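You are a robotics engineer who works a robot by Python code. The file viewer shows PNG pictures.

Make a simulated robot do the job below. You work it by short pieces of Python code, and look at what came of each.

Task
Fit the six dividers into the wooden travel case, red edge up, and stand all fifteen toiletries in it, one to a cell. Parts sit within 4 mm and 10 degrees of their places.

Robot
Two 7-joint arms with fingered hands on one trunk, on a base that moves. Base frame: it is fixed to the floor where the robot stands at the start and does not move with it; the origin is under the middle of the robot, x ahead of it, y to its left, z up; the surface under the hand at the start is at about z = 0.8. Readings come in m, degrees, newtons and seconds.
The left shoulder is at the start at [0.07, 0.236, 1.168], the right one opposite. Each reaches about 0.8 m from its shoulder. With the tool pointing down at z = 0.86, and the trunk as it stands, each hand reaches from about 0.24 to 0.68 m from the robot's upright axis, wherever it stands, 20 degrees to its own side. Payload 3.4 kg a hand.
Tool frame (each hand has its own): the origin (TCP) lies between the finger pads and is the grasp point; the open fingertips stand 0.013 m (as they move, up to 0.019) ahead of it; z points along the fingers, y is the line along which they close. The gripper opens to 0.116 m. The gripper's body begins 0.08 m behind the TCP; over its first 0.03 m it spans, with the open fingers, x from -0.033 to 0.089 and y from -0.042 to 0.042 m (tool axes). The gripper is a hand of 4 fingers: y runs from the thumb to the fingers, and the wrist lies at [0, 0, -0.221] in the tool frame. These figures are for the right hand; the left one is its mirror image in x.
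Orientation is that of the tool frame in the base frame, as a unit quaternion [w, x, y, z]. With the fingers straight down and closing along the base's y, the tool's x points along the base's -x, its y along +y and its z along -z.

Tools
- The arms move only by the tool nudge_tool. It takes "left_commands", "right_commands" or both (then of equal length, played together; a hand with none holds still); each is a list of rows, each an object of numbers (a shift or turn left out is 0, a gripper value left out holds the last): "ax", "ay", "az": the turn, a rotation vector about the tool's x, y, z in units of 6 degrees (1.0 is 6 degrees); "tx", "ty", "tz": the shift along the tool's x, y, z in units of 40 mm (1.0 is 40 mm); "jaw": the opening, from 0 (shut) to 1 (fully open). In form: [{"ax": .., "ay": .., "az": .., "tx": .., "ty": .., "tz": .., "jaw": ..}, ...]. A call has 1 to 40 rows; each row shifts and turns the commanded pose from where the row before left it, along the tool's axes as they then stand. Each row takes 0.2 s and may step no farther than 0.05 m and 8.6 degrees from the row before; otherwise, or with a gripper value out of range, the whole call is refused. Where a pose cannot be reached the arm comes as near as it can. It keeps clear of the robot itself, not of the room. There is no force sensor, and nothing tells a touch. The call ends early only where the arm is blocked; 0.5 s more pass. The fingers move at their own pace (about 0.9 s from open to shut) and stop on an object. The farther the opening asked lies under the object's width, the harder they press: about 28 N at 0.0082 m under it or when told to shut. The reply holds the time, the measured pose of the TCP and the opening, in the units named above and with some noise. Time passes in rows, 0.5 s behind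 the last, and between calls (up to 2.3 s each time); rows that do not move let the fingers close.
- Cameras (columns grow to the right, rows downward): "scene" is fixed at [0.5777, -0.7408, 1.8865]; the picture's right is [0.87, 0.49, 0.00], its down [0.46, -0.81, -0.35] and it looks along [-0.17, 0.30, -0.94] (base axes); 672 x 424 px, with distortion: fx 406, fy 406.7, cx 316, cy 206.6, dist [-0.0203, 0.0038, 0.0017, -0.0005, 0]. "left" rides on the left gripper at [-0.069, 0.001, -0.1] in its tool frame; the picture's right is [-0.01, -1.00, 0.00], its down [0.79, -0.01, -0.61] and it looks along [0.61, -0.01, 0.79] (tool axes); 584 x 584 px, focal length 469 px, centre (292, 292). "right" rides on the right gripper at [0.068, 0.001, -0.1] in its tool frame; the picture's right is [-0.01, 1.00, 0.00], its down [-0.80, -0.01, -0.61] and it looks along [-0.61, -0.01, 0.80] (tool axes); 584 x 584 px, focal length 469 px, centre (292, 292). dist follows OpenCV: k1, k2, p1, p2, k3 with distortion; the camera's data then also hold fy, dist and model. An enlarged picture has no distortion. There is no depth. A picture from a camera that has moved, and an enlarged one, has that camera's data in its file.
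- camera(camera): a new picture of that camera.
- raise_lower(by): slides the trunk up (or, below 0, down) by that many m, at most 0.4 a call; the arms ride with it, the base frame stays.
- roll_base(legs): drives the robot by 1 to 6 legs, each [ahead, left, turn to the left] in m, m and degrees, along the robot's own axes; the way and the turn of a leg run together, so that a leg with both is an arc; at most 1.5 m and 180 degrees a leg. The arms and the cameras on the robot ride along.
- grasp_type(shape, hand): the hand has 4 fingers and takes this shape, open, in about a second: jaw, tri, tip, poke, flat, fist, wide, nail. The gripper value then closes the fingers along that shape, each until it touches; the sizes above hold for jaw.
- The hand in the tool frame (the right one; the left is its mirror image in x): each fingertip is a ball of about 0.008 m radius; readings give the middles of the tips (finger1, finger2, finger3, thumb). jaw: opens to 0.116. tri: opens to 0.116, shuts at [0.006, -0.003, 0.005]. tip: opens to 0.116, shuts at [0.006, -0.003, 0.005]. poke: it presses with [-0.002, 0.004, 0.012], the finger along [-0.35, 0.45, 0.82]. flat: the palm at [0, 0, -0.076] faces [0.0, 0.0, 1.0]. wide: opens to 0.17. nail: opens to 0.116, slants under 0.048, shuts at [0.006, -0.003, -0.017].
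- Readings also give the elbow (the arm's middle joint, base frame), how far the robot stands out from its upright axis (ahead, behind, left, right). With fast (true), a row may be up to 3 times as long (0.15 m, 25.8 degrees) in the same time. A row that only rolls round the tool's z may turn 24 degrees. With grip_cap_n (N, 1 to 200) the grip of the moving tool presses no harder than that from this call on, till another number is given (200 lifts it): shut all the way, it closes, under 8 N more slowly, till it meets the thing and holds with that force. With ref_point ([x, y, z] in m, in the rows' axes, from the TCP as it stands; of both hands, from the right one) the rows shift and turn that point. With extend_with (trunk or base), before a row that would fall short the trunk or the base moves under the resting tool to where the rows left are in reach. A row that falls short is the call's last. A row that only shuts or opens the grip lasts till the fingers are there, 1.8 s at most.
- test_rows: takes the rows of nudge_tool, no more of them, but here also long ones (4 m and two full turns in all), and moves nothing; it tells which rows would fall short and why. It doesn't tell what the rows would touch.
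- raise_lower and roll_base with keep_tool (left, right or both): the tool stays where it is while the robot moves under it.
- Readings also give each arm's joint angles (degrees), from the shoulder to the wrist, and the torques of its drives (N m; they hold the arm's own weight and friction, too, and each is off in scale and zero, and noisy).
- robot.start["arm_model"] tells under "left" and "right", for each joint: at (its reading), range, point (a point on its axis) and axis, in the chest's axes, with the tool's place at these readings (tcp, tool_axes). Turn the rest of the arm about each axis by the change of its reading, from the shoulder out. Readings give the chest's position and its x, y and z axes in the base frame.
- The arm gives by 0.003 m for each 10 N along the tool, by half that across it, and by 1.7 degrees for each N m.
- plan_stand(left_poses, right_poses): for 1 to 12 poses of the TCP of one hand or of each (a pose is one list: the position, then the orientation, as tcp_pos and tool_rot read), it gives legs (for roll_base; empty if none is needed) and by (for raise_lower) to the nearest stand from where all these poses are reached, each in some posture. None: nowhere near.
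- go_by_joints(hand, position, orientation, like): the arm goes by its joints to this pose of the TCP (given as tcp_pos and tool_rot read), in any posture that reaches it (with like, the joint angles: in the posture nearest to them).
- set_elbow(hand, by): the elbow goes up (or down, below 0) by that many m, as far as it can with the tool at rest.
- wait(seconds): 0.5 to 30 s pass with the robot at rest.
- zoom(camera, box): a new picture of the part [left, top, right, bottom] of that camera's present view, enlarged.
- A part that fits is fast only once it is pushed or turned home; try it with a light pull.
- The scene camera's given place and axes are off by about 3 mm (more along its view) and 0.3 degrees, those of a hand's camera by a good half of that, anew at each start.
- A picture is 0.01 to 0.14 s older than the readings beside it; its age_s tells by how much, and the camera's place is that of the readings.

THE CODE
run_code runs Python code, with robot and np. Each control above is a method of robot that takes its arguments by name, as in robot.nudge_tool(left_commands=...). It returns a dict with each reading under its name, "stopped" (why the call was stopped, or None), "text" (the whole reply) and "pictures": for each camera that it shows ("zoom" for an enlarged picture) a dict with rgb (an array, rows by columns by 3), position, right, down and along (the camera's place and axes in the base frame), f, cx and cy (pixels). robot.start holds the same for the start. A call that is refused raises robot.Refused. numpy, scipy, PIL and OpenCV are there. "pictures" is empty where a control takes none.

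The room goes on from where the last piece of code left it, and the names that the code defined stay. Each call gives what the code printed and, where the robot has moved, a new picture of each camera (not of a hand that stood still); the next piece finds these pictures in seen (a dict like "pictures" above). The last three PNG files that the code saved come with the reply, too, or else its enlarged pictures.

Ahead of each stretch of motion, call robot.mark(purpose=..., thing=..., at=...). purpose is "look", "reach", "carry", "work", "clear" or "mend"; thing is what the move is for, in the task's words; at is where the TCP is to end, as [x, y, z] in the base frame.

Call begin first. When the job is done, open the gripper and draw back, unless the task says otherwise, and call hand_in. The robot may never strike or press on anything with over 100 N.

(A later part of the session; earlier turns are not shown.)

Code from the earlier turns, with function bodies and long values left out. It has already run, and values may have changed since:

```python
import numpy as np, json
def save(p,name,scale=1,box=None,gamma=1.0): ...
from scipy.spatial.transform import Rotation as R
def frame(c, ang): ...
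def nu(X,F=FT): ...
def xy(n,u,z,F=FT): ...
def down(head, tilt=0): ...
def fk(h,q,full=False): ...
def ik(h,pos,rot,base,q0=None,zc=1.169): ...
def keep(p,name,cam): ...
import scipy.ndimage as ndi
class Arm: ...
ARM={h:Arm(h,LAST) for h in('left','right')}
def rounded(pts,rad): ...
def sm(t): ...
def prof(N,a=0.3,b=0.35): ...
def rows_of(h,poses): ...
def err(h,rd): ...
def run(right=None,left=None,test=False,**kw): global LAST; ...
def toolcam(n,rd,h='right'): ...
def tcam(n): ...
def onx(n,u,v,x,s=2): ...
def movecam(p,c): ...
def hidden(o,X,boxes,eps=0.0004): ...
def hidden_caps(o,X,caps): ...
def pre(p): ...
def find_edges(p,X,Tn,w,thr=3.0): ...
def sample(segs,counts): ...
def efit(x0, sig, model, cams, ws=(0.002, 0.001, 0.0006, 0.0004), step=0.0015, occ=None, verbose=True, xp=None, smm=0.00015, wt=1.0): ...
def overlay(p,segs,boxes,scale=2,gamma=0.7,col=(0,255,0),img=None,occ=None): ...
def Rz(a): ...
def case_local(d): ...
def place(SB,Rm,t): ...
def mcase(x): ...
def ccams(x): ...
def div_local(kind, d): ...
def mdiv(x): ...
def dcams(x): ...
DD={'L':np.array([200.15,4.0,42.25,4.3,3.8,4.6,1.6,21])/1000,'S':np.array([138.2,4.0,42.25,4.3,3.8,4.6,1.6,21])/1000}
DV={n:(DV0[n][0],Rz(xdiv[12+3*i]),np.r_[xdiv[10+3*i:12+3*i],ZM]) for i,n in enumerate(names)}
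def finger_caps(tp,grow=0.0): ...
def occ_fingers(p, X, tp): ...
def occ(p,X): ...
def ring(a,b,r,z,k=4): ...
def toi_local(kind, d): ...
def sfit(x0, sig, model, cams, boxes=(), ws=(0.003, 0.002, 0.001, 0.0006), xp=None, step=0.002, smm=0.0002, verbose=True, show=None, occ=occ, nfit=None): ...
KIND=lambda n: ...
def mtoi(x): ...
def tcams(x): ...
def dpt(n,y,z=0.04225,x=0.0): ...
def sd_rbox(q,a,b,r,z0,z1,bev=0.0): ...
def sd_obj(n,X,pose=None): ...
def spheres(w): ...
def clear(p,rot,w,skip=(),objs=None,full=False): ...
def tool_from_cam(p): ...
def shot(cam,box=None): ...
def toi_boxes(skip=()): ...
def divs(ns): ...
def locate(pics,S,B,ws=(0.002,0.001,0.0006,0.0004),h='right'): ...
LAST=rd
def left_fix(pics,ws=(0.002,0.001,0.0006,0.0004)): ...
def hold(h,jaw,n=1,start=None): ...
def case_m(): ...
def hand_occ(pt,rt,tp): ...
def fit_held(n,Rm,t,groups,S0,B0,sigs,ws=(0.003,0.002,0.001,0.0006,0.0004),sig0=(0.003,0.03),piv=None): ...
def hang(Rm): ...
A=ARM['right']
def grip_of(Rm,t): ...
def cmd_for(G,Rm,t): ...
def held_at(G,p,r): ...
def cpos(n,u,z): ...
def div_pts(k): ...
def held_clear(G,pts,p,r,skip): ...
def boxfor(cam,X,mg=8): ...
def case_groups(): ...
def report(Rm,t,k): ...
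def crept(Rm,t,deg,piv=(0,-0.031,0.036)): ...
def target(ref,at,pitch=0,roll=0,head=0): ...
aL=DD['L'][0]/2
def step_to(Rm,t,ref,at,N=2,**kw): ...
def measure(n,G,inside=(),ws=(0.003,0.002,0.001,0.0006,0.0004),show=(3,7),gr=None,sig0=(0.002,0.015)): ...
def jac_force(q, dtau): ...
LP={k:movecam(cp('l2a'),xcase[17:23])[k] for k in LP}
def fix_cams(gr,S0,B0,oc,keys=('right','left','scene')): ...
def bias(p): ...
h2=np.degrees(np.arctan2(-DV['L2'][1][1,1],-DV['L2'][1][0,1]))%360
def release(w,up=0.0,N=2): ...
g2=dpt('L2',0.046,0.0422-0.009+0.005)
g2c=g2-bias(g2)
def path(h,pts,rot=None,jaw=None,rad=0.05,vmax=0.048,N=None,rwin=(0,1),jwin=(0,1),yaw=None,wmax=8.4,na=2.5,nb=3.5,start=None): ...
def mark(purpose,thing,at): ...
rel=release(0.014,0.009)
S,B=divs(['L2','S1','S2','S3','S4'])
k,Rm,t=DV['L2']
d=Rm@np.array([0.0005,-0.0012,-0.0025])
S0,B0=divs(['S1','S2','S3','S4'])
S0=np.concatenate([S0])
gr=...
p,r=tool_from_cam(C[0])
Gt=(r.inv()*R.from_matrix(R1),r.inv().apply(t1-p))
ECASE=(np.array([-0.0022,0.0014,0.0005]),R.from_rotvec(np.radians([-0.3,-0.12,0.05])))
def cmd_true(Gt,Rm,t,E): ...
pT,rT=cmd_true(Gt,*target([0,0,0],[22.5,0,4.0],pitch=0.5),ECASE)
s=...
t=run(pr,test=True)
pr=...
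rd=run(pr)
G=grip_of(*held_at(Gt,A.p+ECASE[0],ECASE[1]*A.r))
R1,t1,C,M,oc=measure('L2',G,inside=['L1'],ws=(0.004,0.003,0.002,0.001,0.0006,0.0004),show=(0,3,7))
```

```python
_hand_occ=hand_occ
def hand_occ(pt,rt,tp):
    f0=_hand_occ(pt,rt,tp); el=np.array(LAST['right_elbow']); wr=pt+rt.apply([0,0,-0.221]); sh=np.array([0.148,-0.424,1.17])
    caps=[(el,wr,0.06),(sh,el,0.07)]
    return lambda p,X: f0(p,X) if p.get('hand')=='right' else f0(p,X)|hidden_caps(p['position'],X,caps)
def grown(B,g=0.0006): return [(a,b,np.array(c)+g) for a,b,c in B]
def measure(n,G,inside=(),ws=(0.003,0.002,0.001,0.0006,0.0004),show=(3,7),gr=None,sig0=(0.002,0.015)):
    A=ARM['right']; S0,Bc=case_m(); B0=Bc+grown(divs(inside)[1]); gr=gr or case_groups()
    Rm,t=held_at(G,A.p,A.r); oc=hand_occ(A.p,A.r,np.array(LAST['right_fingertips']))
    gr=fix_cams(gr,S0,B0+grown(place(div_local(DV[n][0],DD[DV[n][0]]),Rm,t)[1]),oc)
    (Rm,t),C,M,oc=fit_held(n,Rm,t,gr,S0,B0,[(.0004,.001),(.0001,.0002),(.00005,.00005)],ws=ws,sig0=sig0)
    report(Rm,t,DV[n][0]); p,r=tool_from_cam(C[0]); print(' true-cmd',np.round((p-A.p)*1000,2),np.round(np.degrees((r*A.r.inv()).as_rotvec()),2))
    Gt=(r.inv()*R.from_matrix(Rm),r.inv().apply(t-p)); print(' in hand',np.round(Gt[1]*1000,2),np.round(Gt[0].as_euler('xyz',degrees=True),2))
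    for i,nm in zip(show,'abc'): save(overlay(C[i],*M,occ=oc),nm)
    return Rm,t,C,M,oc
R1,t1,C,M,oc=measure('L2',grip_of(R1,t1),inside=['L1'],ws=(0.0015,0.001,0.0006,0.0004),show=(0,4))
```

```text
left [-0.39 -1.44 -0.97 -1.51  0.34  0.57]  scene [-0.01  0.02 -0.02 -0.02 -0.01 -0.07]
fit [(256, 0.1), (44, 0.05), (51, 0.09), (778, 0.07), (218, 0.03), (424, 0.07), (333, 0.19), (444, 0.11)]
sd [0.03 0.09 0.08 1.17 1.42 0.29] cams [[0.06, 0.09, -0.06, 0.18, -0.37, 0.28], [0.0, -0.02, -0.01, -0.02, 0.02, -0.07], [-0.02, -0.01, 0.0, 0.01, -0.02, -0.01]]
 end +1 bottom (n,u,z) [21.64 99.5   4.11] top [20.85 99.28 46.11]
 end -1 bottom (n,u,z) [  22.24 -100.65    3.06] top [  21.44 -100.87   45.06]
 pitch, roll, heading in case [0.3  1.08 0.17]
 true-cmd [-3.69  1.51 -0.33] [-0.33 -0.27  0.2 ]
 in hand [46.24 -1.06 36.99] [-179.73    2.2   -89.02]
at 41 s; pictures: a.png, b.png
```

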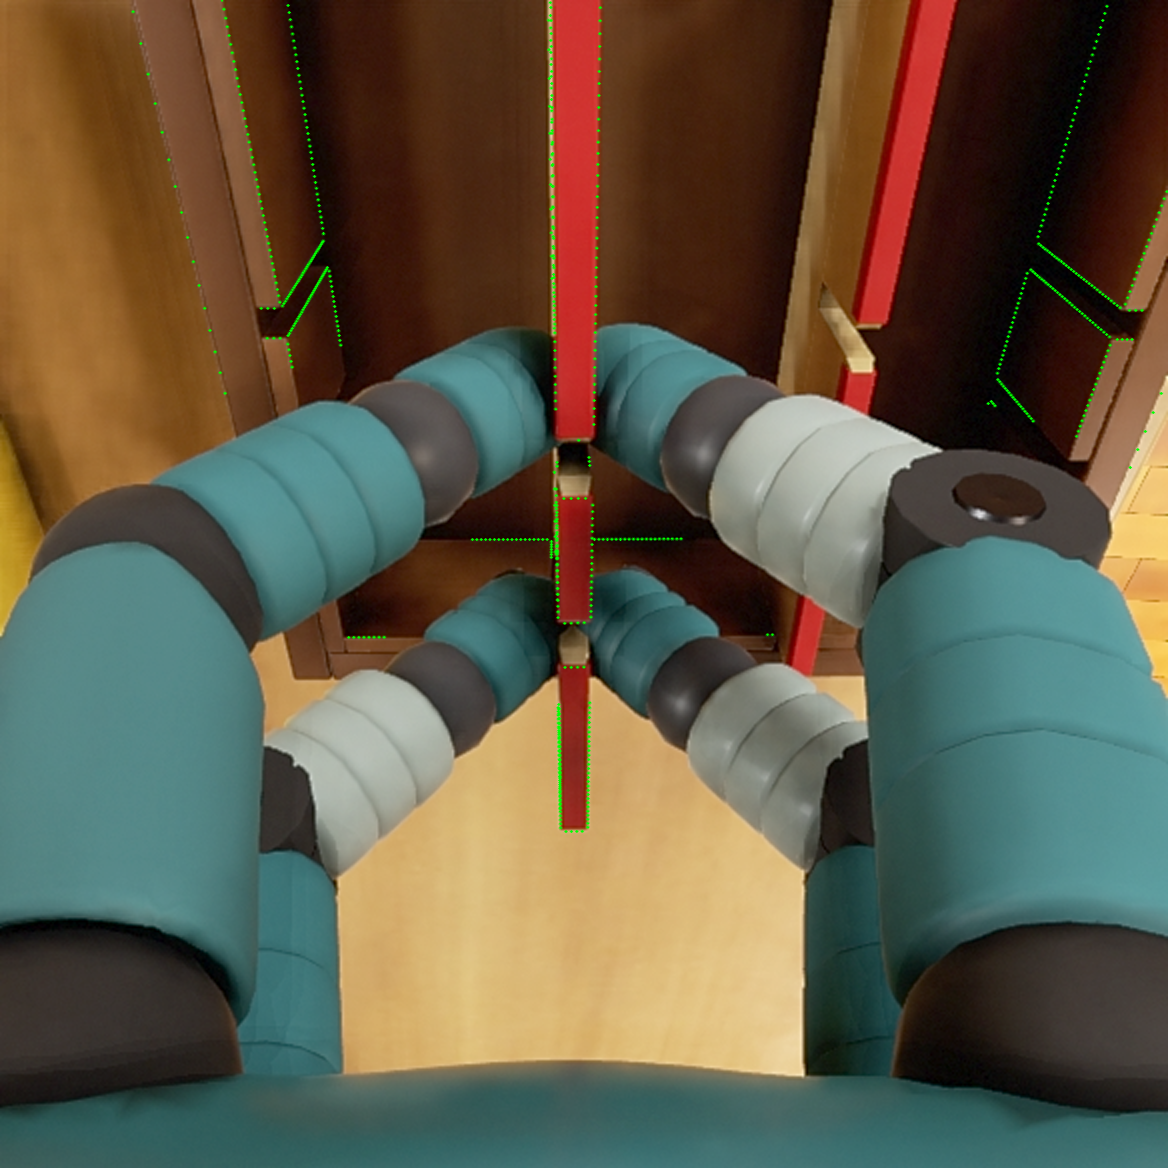

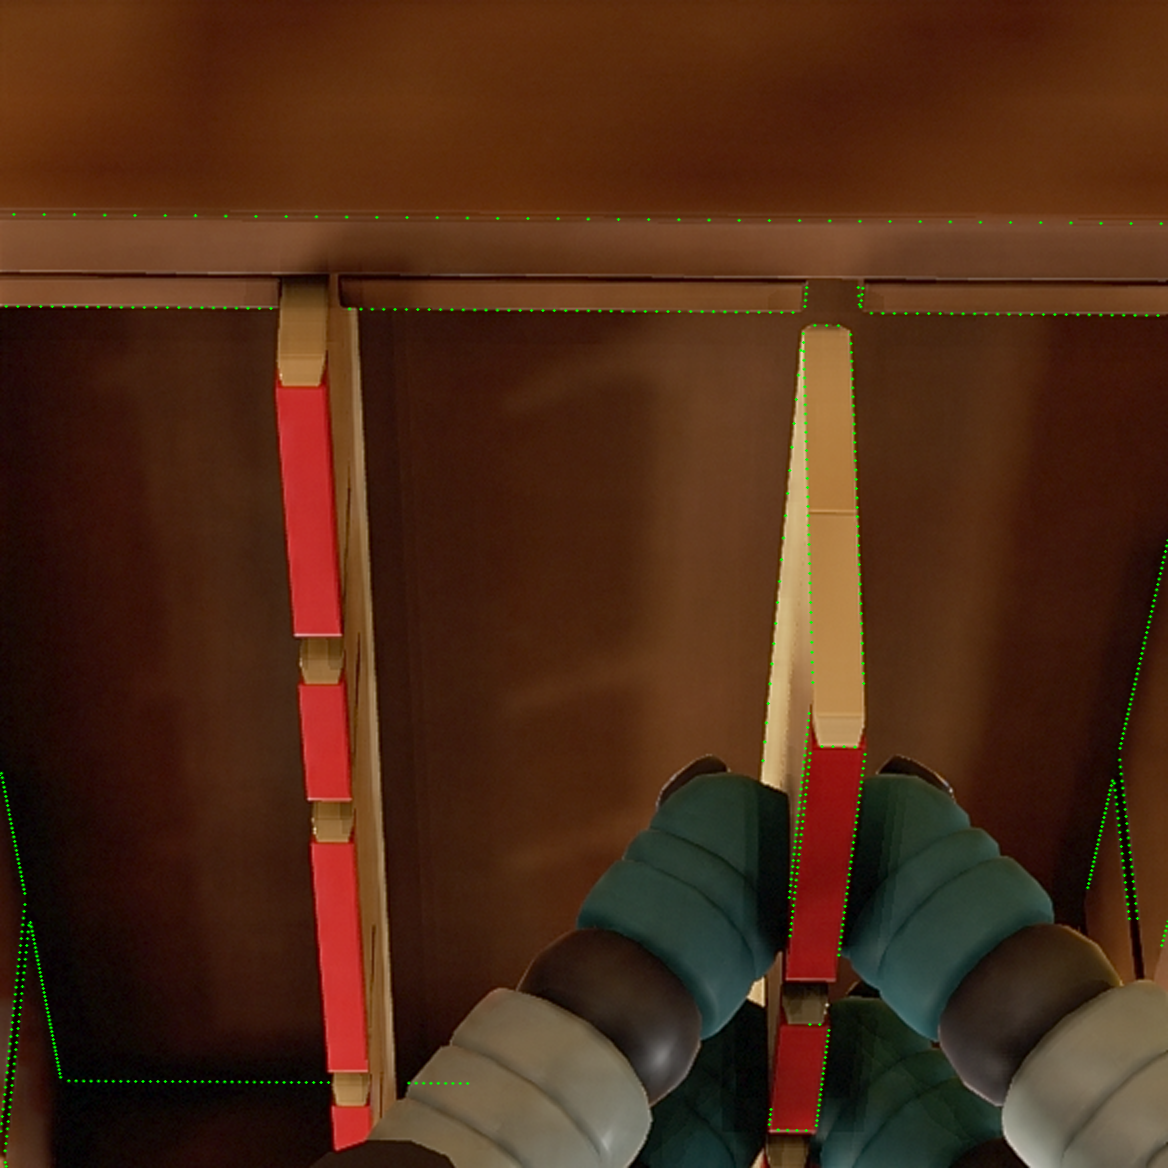

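```python
G=step_to(R1,t1,[0,-aL,0],[22.5,-100.05,1.2],pitch=0.6,roll=0.2,N=2)
R1,t1,C,M,oc=measure('L2',G,inside=['L1'],ws=(0.002,0.0015,0.001,0.0006,0.0004),show=(7,))
```

```text
step [ 1.33  0.   -1.15] [ 0.54  0.76 -0.16]
right rows 2 t 41.7 cmd [ 0.5941 -0.171   0.884 ] err mm [-3.   2.1 -2.1] deg [-0.27  0.08  0.05] open 0.0015 q [94.9, 3.2, -110.3, 65.2, -74.6, 74.2, 74.8] tau [19.09, -0.15, 3.53, -1.21, 0.11, -0.08, 0.08]
  left [-0.35 -1.39 -0.89 -1.49  0.31  0.61]  scene [-0.01  0.02 -0.02 -0.02 -0.02 -0.06]
fit [(251, 0.09), (40, 0.06), (52, 0.1), (758, 0.06), (218, 0.03), (407, 0.06), (315, 0.21), (425, 0.1)]
sd [0.03 0.09 0.07 1.07 1.44 0.29] cams [[0.01, 0.13, -0.26, -0.06, -0.13, 0.96], [-0.01, -0.02, -0.0, -0.03, 0.03, -0.01], [-0.0, 0.0, 0.0, -0.0, -0.0, -0.0]]
 end +1 bottom (n,u,z) [ 23.36 100.01   2.81] top [23.43 99.61 44.81]
 end -1 bottom (n,u,z) [  22.44 -100.13    0.89] top [  22.51 -100.53   42.89]
 pitch, roll, heading in case [ 0.55 -0.1  -0.26]
 true-cmd [-2.86  1.44 -0.71] [-0.27  0.02 -0.03]
 in hand [46.46 -1.02 36.96] [-179.75    2.19  -89.  ]
at 42 s; pictures: scene, a.png
```

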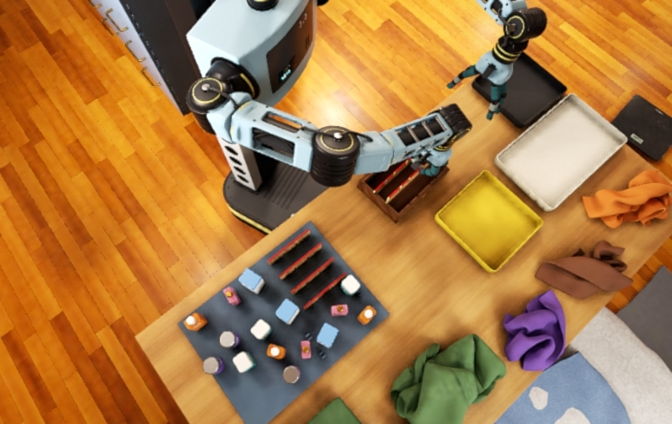

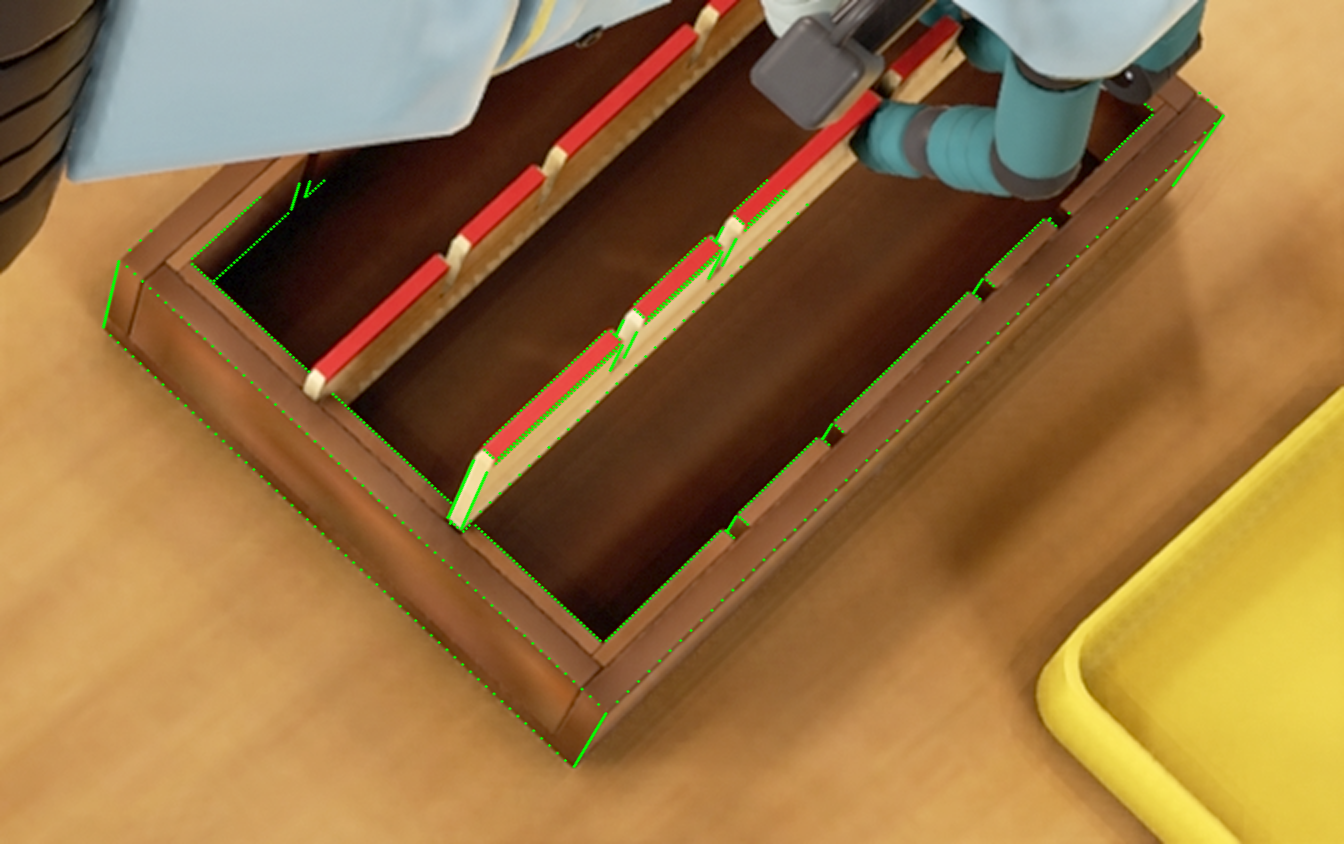

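```python
G=step_to(R1,t1,[0,-aL,0],[22.5,-100.1,-1.8],pitch=0.9,roll=0.0,N=2)
R1,t1,C,M,oc=measure('L2',G,inside=['L1'],ws=(0.002,0.0015,0.001,0.0006,0.0004),show=(4,))
```

```text
step [-0.7   0.   -1.79] [ 0.31 -0.2   0.26]
right rows 2 t 42.6 cmd [ 0.5934 -0.171   0.8822] err mm [-2.5  0.7 -1.9] deg [-0.48 -0.23  0.19] open 0.0016 q [94.9, 3.7, -110.4, 66.2, -75.0, 73.6, 74.9] tau [16.78, -0.21, 2.99, -1.86, -0.09, 0.42, -0.03]
  left [-0.61 -1.9  -1.2  -2.13  0.51  0.59]  scene [-0.01  0.01 -0.01 -0.01 -0.02 -0.06]
fit [(249, 0.11), (44, 0.04), (49, 0.09), (776, 0.07), (220, 0.03), (423, 0.06), (302, 0.22), (414, 0.09)]
sd [0.03 0.09 0.08 1.08 1.42 0.29] cams [[0.09, 0.04, -0.06, 0.1, -0.55, 0.38], [-0.01, -0.02, -0.01, -0.03, 0.03, -0.02], [-0.0, 0.0, -0.0, -0.0, -0.0, -0.0]]
 end +1 bottom (n,u,z) [22.55 99.3   1.33] top [22.46 99.02 43.33]
 end -1 bottom (n,u,z) [  23.06 -100.84   -0.02] top [  22.97 -101.12   41.98]
 pitch, roll, heading in case [0.39 0.13 0.15]
 true-cmd [-2.95  0.92 -0.24] [-0.48 -0.18  0.13]
 in hand [46.59 -0.95 36.66] [179.87   2.07 -88.98]
at 43 s; pictures: scene, a.png
```

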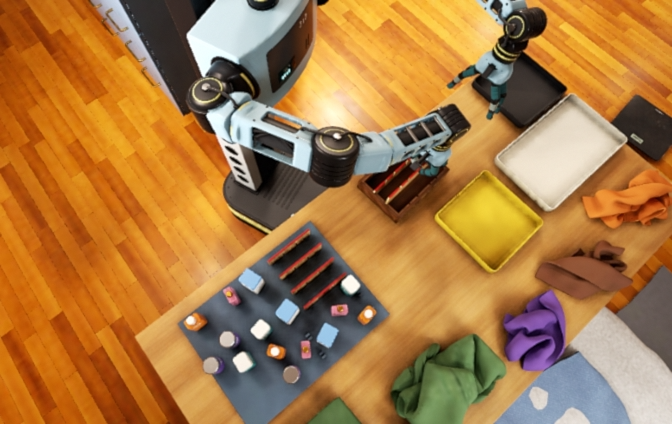

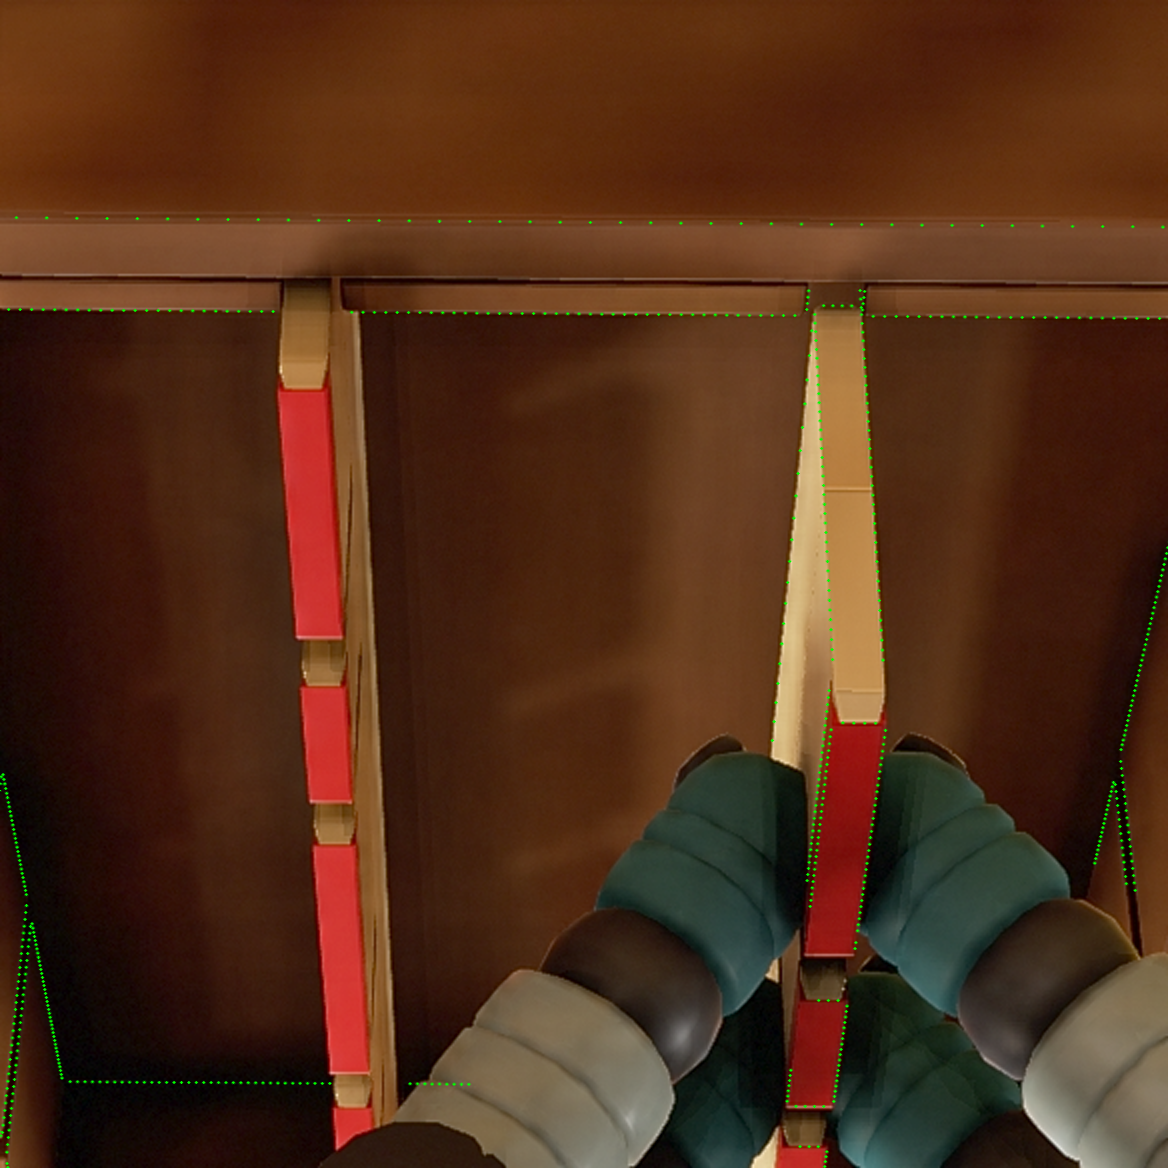

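```python
Gfree=(R.from_euler('xyz',[-179.85,2.15,-89.0],degrees=True),np.array([46.48,-1.0,36.9])/1000)
p,r=tool_from_cam(C[0]); Ru,tu=held_at(Gfree,p-[0,0,0.0003],r); report(Ru,tu,'L')
G=step_to(Ru,tu,[0,aL,0],[22.5,99.85,-1.8],pitch=-0.9,roll=0.0,N=3)
R1,t1,C,M,oc=measure('L2',G,inside=['L1'],ws=(0.002,0.0015,0.001,0.0006,0.0004),show=(4,))
```

```text
end +1 bottom (n,u,z) [22.56 99.41  1.28] top [22.4  98.92 43.28]
 end -1 bottom (n,u,z) [  23.13 -100.73   -1.05] top [  22.97 -101.21   40.95]
 pitch, roll, heading in case [0.67 0.21 0.16]
step [ 0.35  1.42 -1.63] [-1.44  0.65 -0.16]
right rows 3 t 43.5 cmd [ 0.5938 -0.1696  0.8806] err mm [-2.6  0.3 -1.2] deg [-0.21  0.1   0.23] open 0.0016 q [94.4, 1.9, -110.5, 63.5, -74.5, 75.2, 74.1] tau [18.1, -0.77, 3.66, -1.68, 0.12, 0.01, 0.06]
  left [-0.23 -1.37 -0.84 -1.4   0.14  0.66]  scene [-0.01  0.02 -0.02 -0.02 -0.02 -0.06]
fit [(246, 0.1), (40, 0.06), (49, 0.1), (756, 0.07), (202, 0.03), (401, 0.06), (326, 0.2), (438, 0.1)]
sd [0.03 0.09 0.08 1.09 1.43 0.29] cams [[-0.01, -0.01, -0.06, -0.14, -0.15, 0.59], [-0.01, -0.01, -0.0, -0.03, 0.03, -0.03], [-0.0, -0.0, -0.0, 0.0, -0.0, -0.01]]
 end +1 bottom (n,u,z) [22.21 99.64 -0.94] top [22.34 99.97 41.06]
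 end -1 bottom (n,u,z) [  23.02 -100.5     0.66] top [  23.15 -100.17   42.66]
 pitch, roll, heading in case [-0.46 -0.18  0.23]
 true-cmd [-3.05  0.59 -0.06] [-0.23  0.05  0.22]
 in hand [46.47 -1.24 37.14] [-179.58    2.27  -89.15]
at 43 s; pictures: scene, a.png
```

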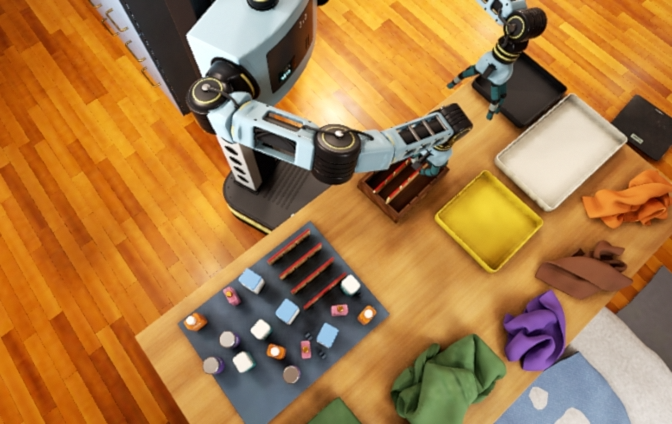

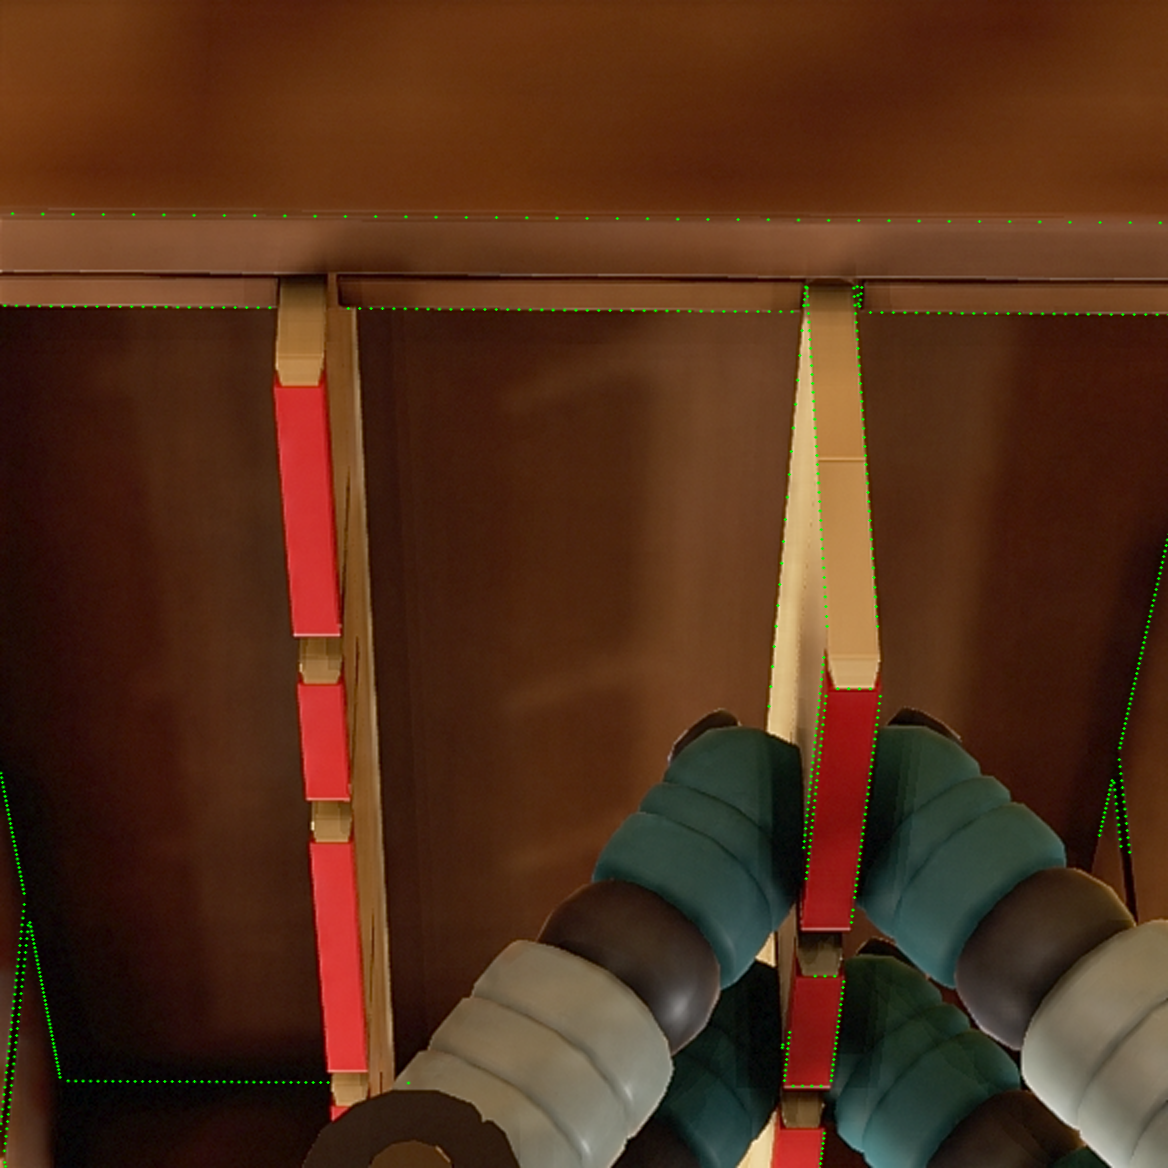

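```python
G=step_to(R1,t1,[0,-aL,0],[22.4,-99.9,0.7],pitch=-1.0,roll=0.0,head=-0.02,N=2)
R1,t1,C,M,oc=measure('L2',G,inside=['L1'],ws=(0.002,0.0015,0.001,0.0006,0.0004),show=(7,))
```

```text
step [ 0.19  0.91 -1.35] [-0.57 -0.02 -0.25]
right rows 2 t 44.0 cmd [ 0.594  -0.1687  0.8792] err mm [-3.7 -0.1 -1.3] deg [-0.11 -0.23  0.08] open 0.0016 q [94.3, 1.4, -110.8, 63.0, -74.6, 75.3, 74.7] tau [18.67, -0.94, 3.36, -1.66, 0.07, -0.01, 0.07]
  left [-0.42 -1.63 -0.98 -1.85  0.37  0.57]  scene [-0.01  0.02 -0.02 -0.02 -0.01 -0.06]
fit [(243, 0.11), (40, 0.05), (48, 0.09), (739, 0.07), (202, 0.03), (385, 0.06), (352, 0.18), (461, 0.09)]
sd [0.03 0.09 0.08 1.19 1.5  0.3 ] cams [[0.05, 0.02, -0.04, 0.0, -0.29, 0.27], [-0.0, -0.02, -0.01, -0.02, 0.03, -0.06], [-0.01, -0.01, 0.0, 0.0, -0.01, -0.01]]
 end +1 bottom (n,u,z) [ 22.74 100.36  -3.16] top [ 22.65 101.    38.84]
 end -1 bottom (n,u,z) [ 22.12 -99.77  -0.13] top [ 22.04 -99.13  41.87]
 pitch, roll, heading in case [-0.87  0.12 -0.18]
 true-cmd [-2.97  0.59 -0.57] [-0.1  -0.09  0.04]
 in hand [46.44 -1.23 37.1 ] [-179.61    2.28  -89.17]
at 44 s; pictures: scene, a.png
```

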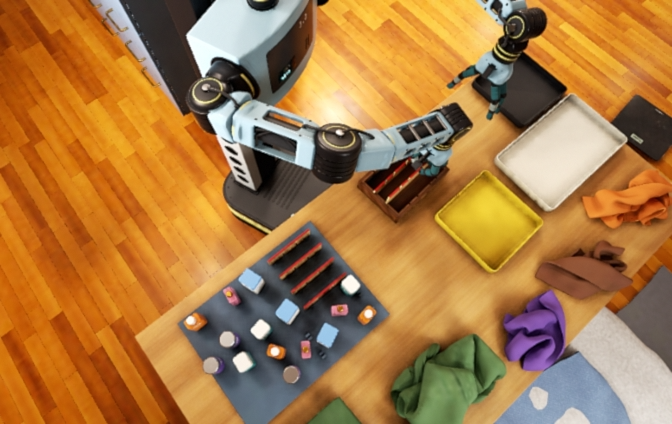

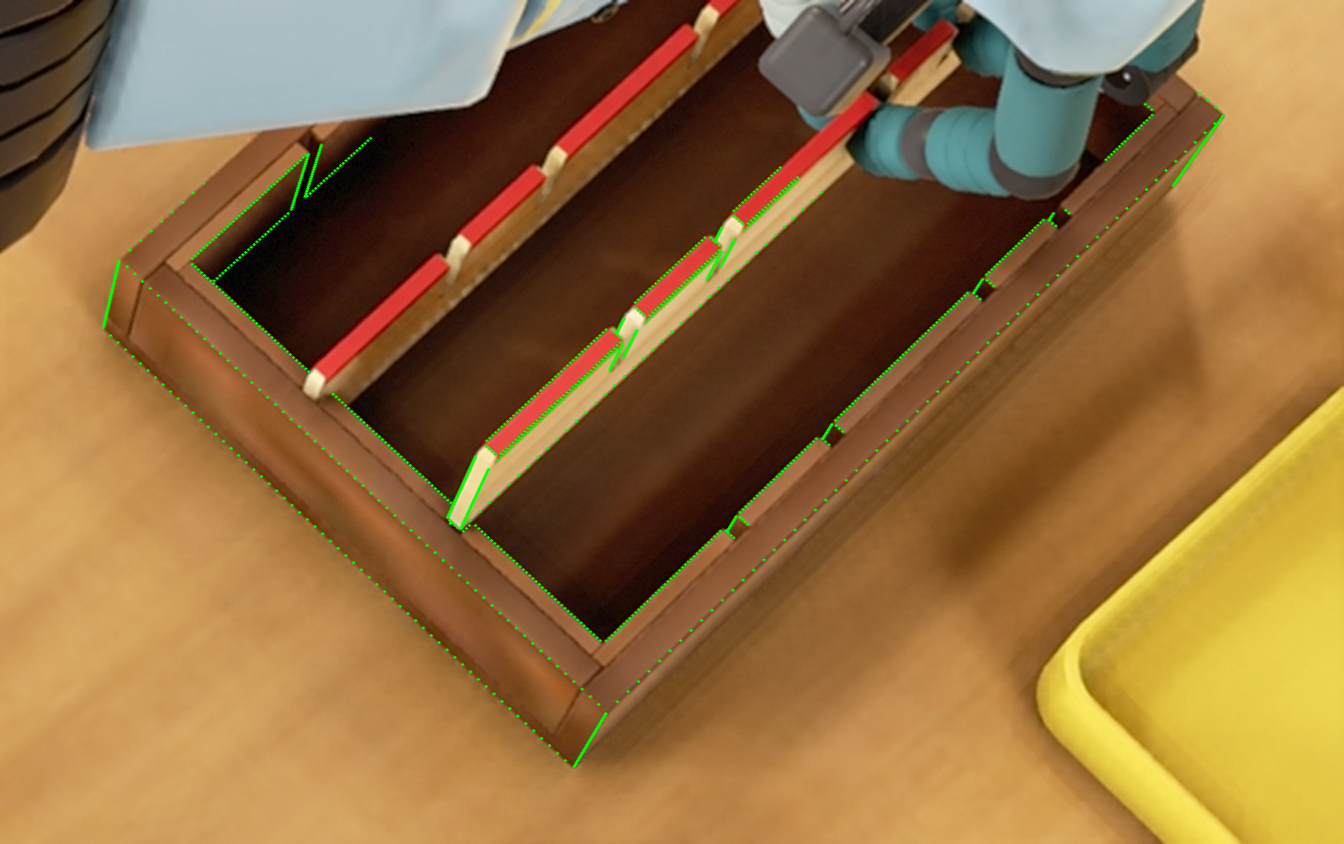

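```python
mark('work','second long divider',A.p-[0,0,0.031])
G=step_to(R1,t1,[0,-aL,0],[22.45,-99.95,-5.0],pitch=-0.6,roll=0.1,head=-0.08,N=3)
R1,t1,C,M,oc=measure('L2',G,inside=['L1'],ws=(0.002,0.0015,0.001,0.0006,0.0004),show=(7,))
```

```text
step [-0.01 -0.36 -4.18] [ 0.26 -0.06  0.1 ]
right rows 3 t 45.0 cmd [ 0.594 -0.169  0.875] err mm [-2.8  1.6 -2.7] deg [-0.44 -0.08 -0.02] open 0.0016 q [93.8, 1.1, -111.1, 62.7, -74.9, 74.9, 74.7] tau [17.59, -0.19, 3.58, -0.97, 0.21, -0.22, 0.06]
  left [-0.3  -1.64 -0.92 -1.86  0.22  0.63]  scene [-0.    0.02 -0.01 -0.03 -0.02 -0.06]
fit [(226, 0.11), (40, 0.05), (49, 0.09), (721, 0.07), (189, 0.03), (363, 0.07), (338, 0.2), (445, 0.1)]
sd [0.03 0.09 0.08 1.3  1.62 0.31] cams [[0.06, 0.08, -0.1, 0.05, -0.31, 0.26], [-0.0, -0.02, -0.01, -0.03, 0.03, -0.04], [-0.01, 0.0, 0.0, -0.0, -0.01, -0.0]]
 end +1 bottom (n,u,z) [ 22.41 100.52  -8.24] top [ 22.15 101.25  33.76]
 end -1 bottom (n,u,z) [ 22.1  -99.6   -4.76] top [ 21.85 -98.87  37.24]
 pitch, roll, heading in case [-1.    0.35 -0.09]
 true-cmd [-3.26  1.2  -1.37] [-0.37 -0.06 -0.04]
 in hand [46.45 -1.39 36.95] [-179.75    2.48  -89.25]
at 45 s; pictures: scene, right, a.png
```

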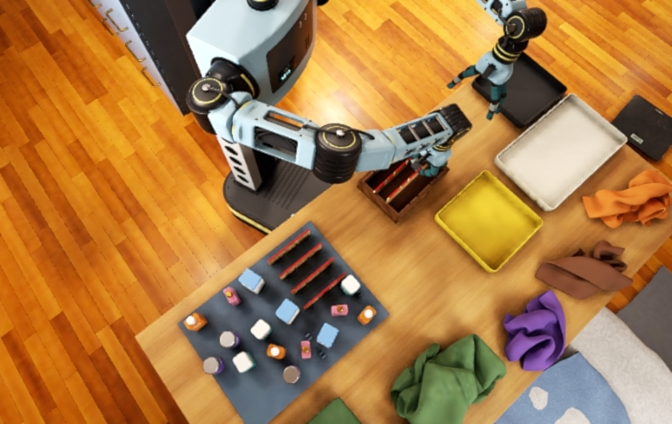

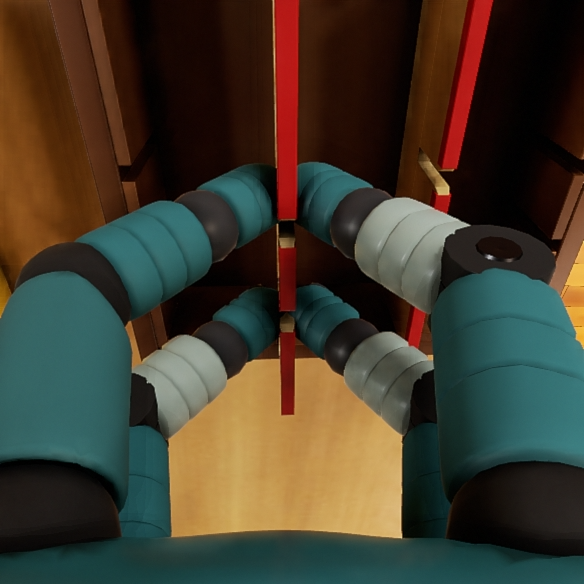

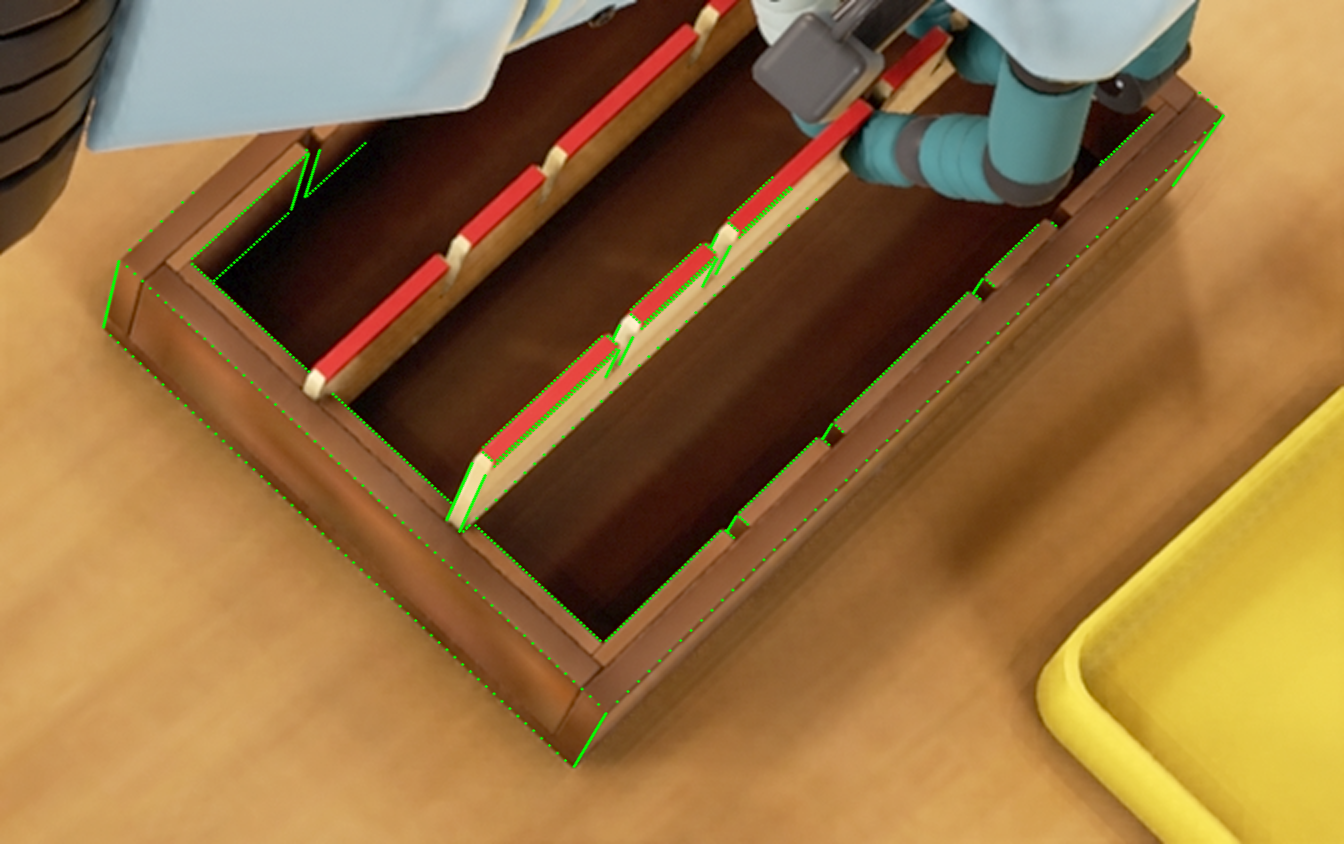

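```python
tau0=np.array(LAST['right_joint torques'])
G=step_to(R1,t1,[0,0,0],[22.65,-0.1,-36.0],pitch=0.1,roll=0.1,head=0,N=6)
print('force on hand',jac_force(LAST['right_joint angles'],np.array(LAST['right_joint torques'])-tau0))
R1,t1,C,M,oc=measure('L2',grip_of(*target([0,0,0],[22.5,0,-32.3])),inside=['L1'],ws=(0.0015,0.001,0.0006,0.0004),show=(3,))
save(shot('left',[245,340,305,400]),'b',2,gamma=0.4); save(shot('right',[200,200,440,440]),'c',2,gamma=0.5)
```

```text
step [  0.1   -1.36 -28.62] [ 1.12 -0.08  0.08]
right rows 6 t 46.4 cmd [ 0.5941 -0.1704  0.8464] err mm [-4.8  0.1  0.5] deg [-0.57  0.02 -0.03] open 0.0018 q [91.0, 1.4, -112.1, 62.2, -76.2, 71.9, 74.2] tau [12.05, -1.62, 2.3, 0.06, 0.71, 0.0, 0.04]
force on hand [ 2.7576 -0.9405  8.1374]
  left [ 0.22 -1.15 -1.21 -1.35 -0.52  1.86]  scene [ 0.16  0.09 -0.07 -0.09  0.21  0.06]
fit [(178, 0.1), (42, 0.07), (68, 0.06), (632, 0.07), (245, 0.05), (286, 0.07), (259, 0.21), (359, 0.1)]
sd [0.03 0.09 0.09 1.45 2.21 0.39] cams [[0.1, 0.02, -0.1, 0.05, -0.55, 0.89], [-0.0, -0.01, -0.01, -0.03, 0.02, -0.0], [0.01, 0.01, -0.0, -0.01, 0.01, 0.0]]
 end +1 bottom (n,u,z) [ 22.19  99.64 -32.13] top [22.05 99.65  9.87]
 end -1 bottom (n,u,z) [  22.25 -100.51  -32.11] top [  22.11 -100.5     9.89]
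 pitch, roll, heading in case [-0.01  0.19  0.02]
 true-cmd [-3.97  1.26  2.12] [-0.48 -0.13 -0.13]
 in hand [46.56 -1.63 36.6 ] [-179.77    2.47  -89.35]
at 46 s; pictures: scene, right, a.png, b.png, c.png
```

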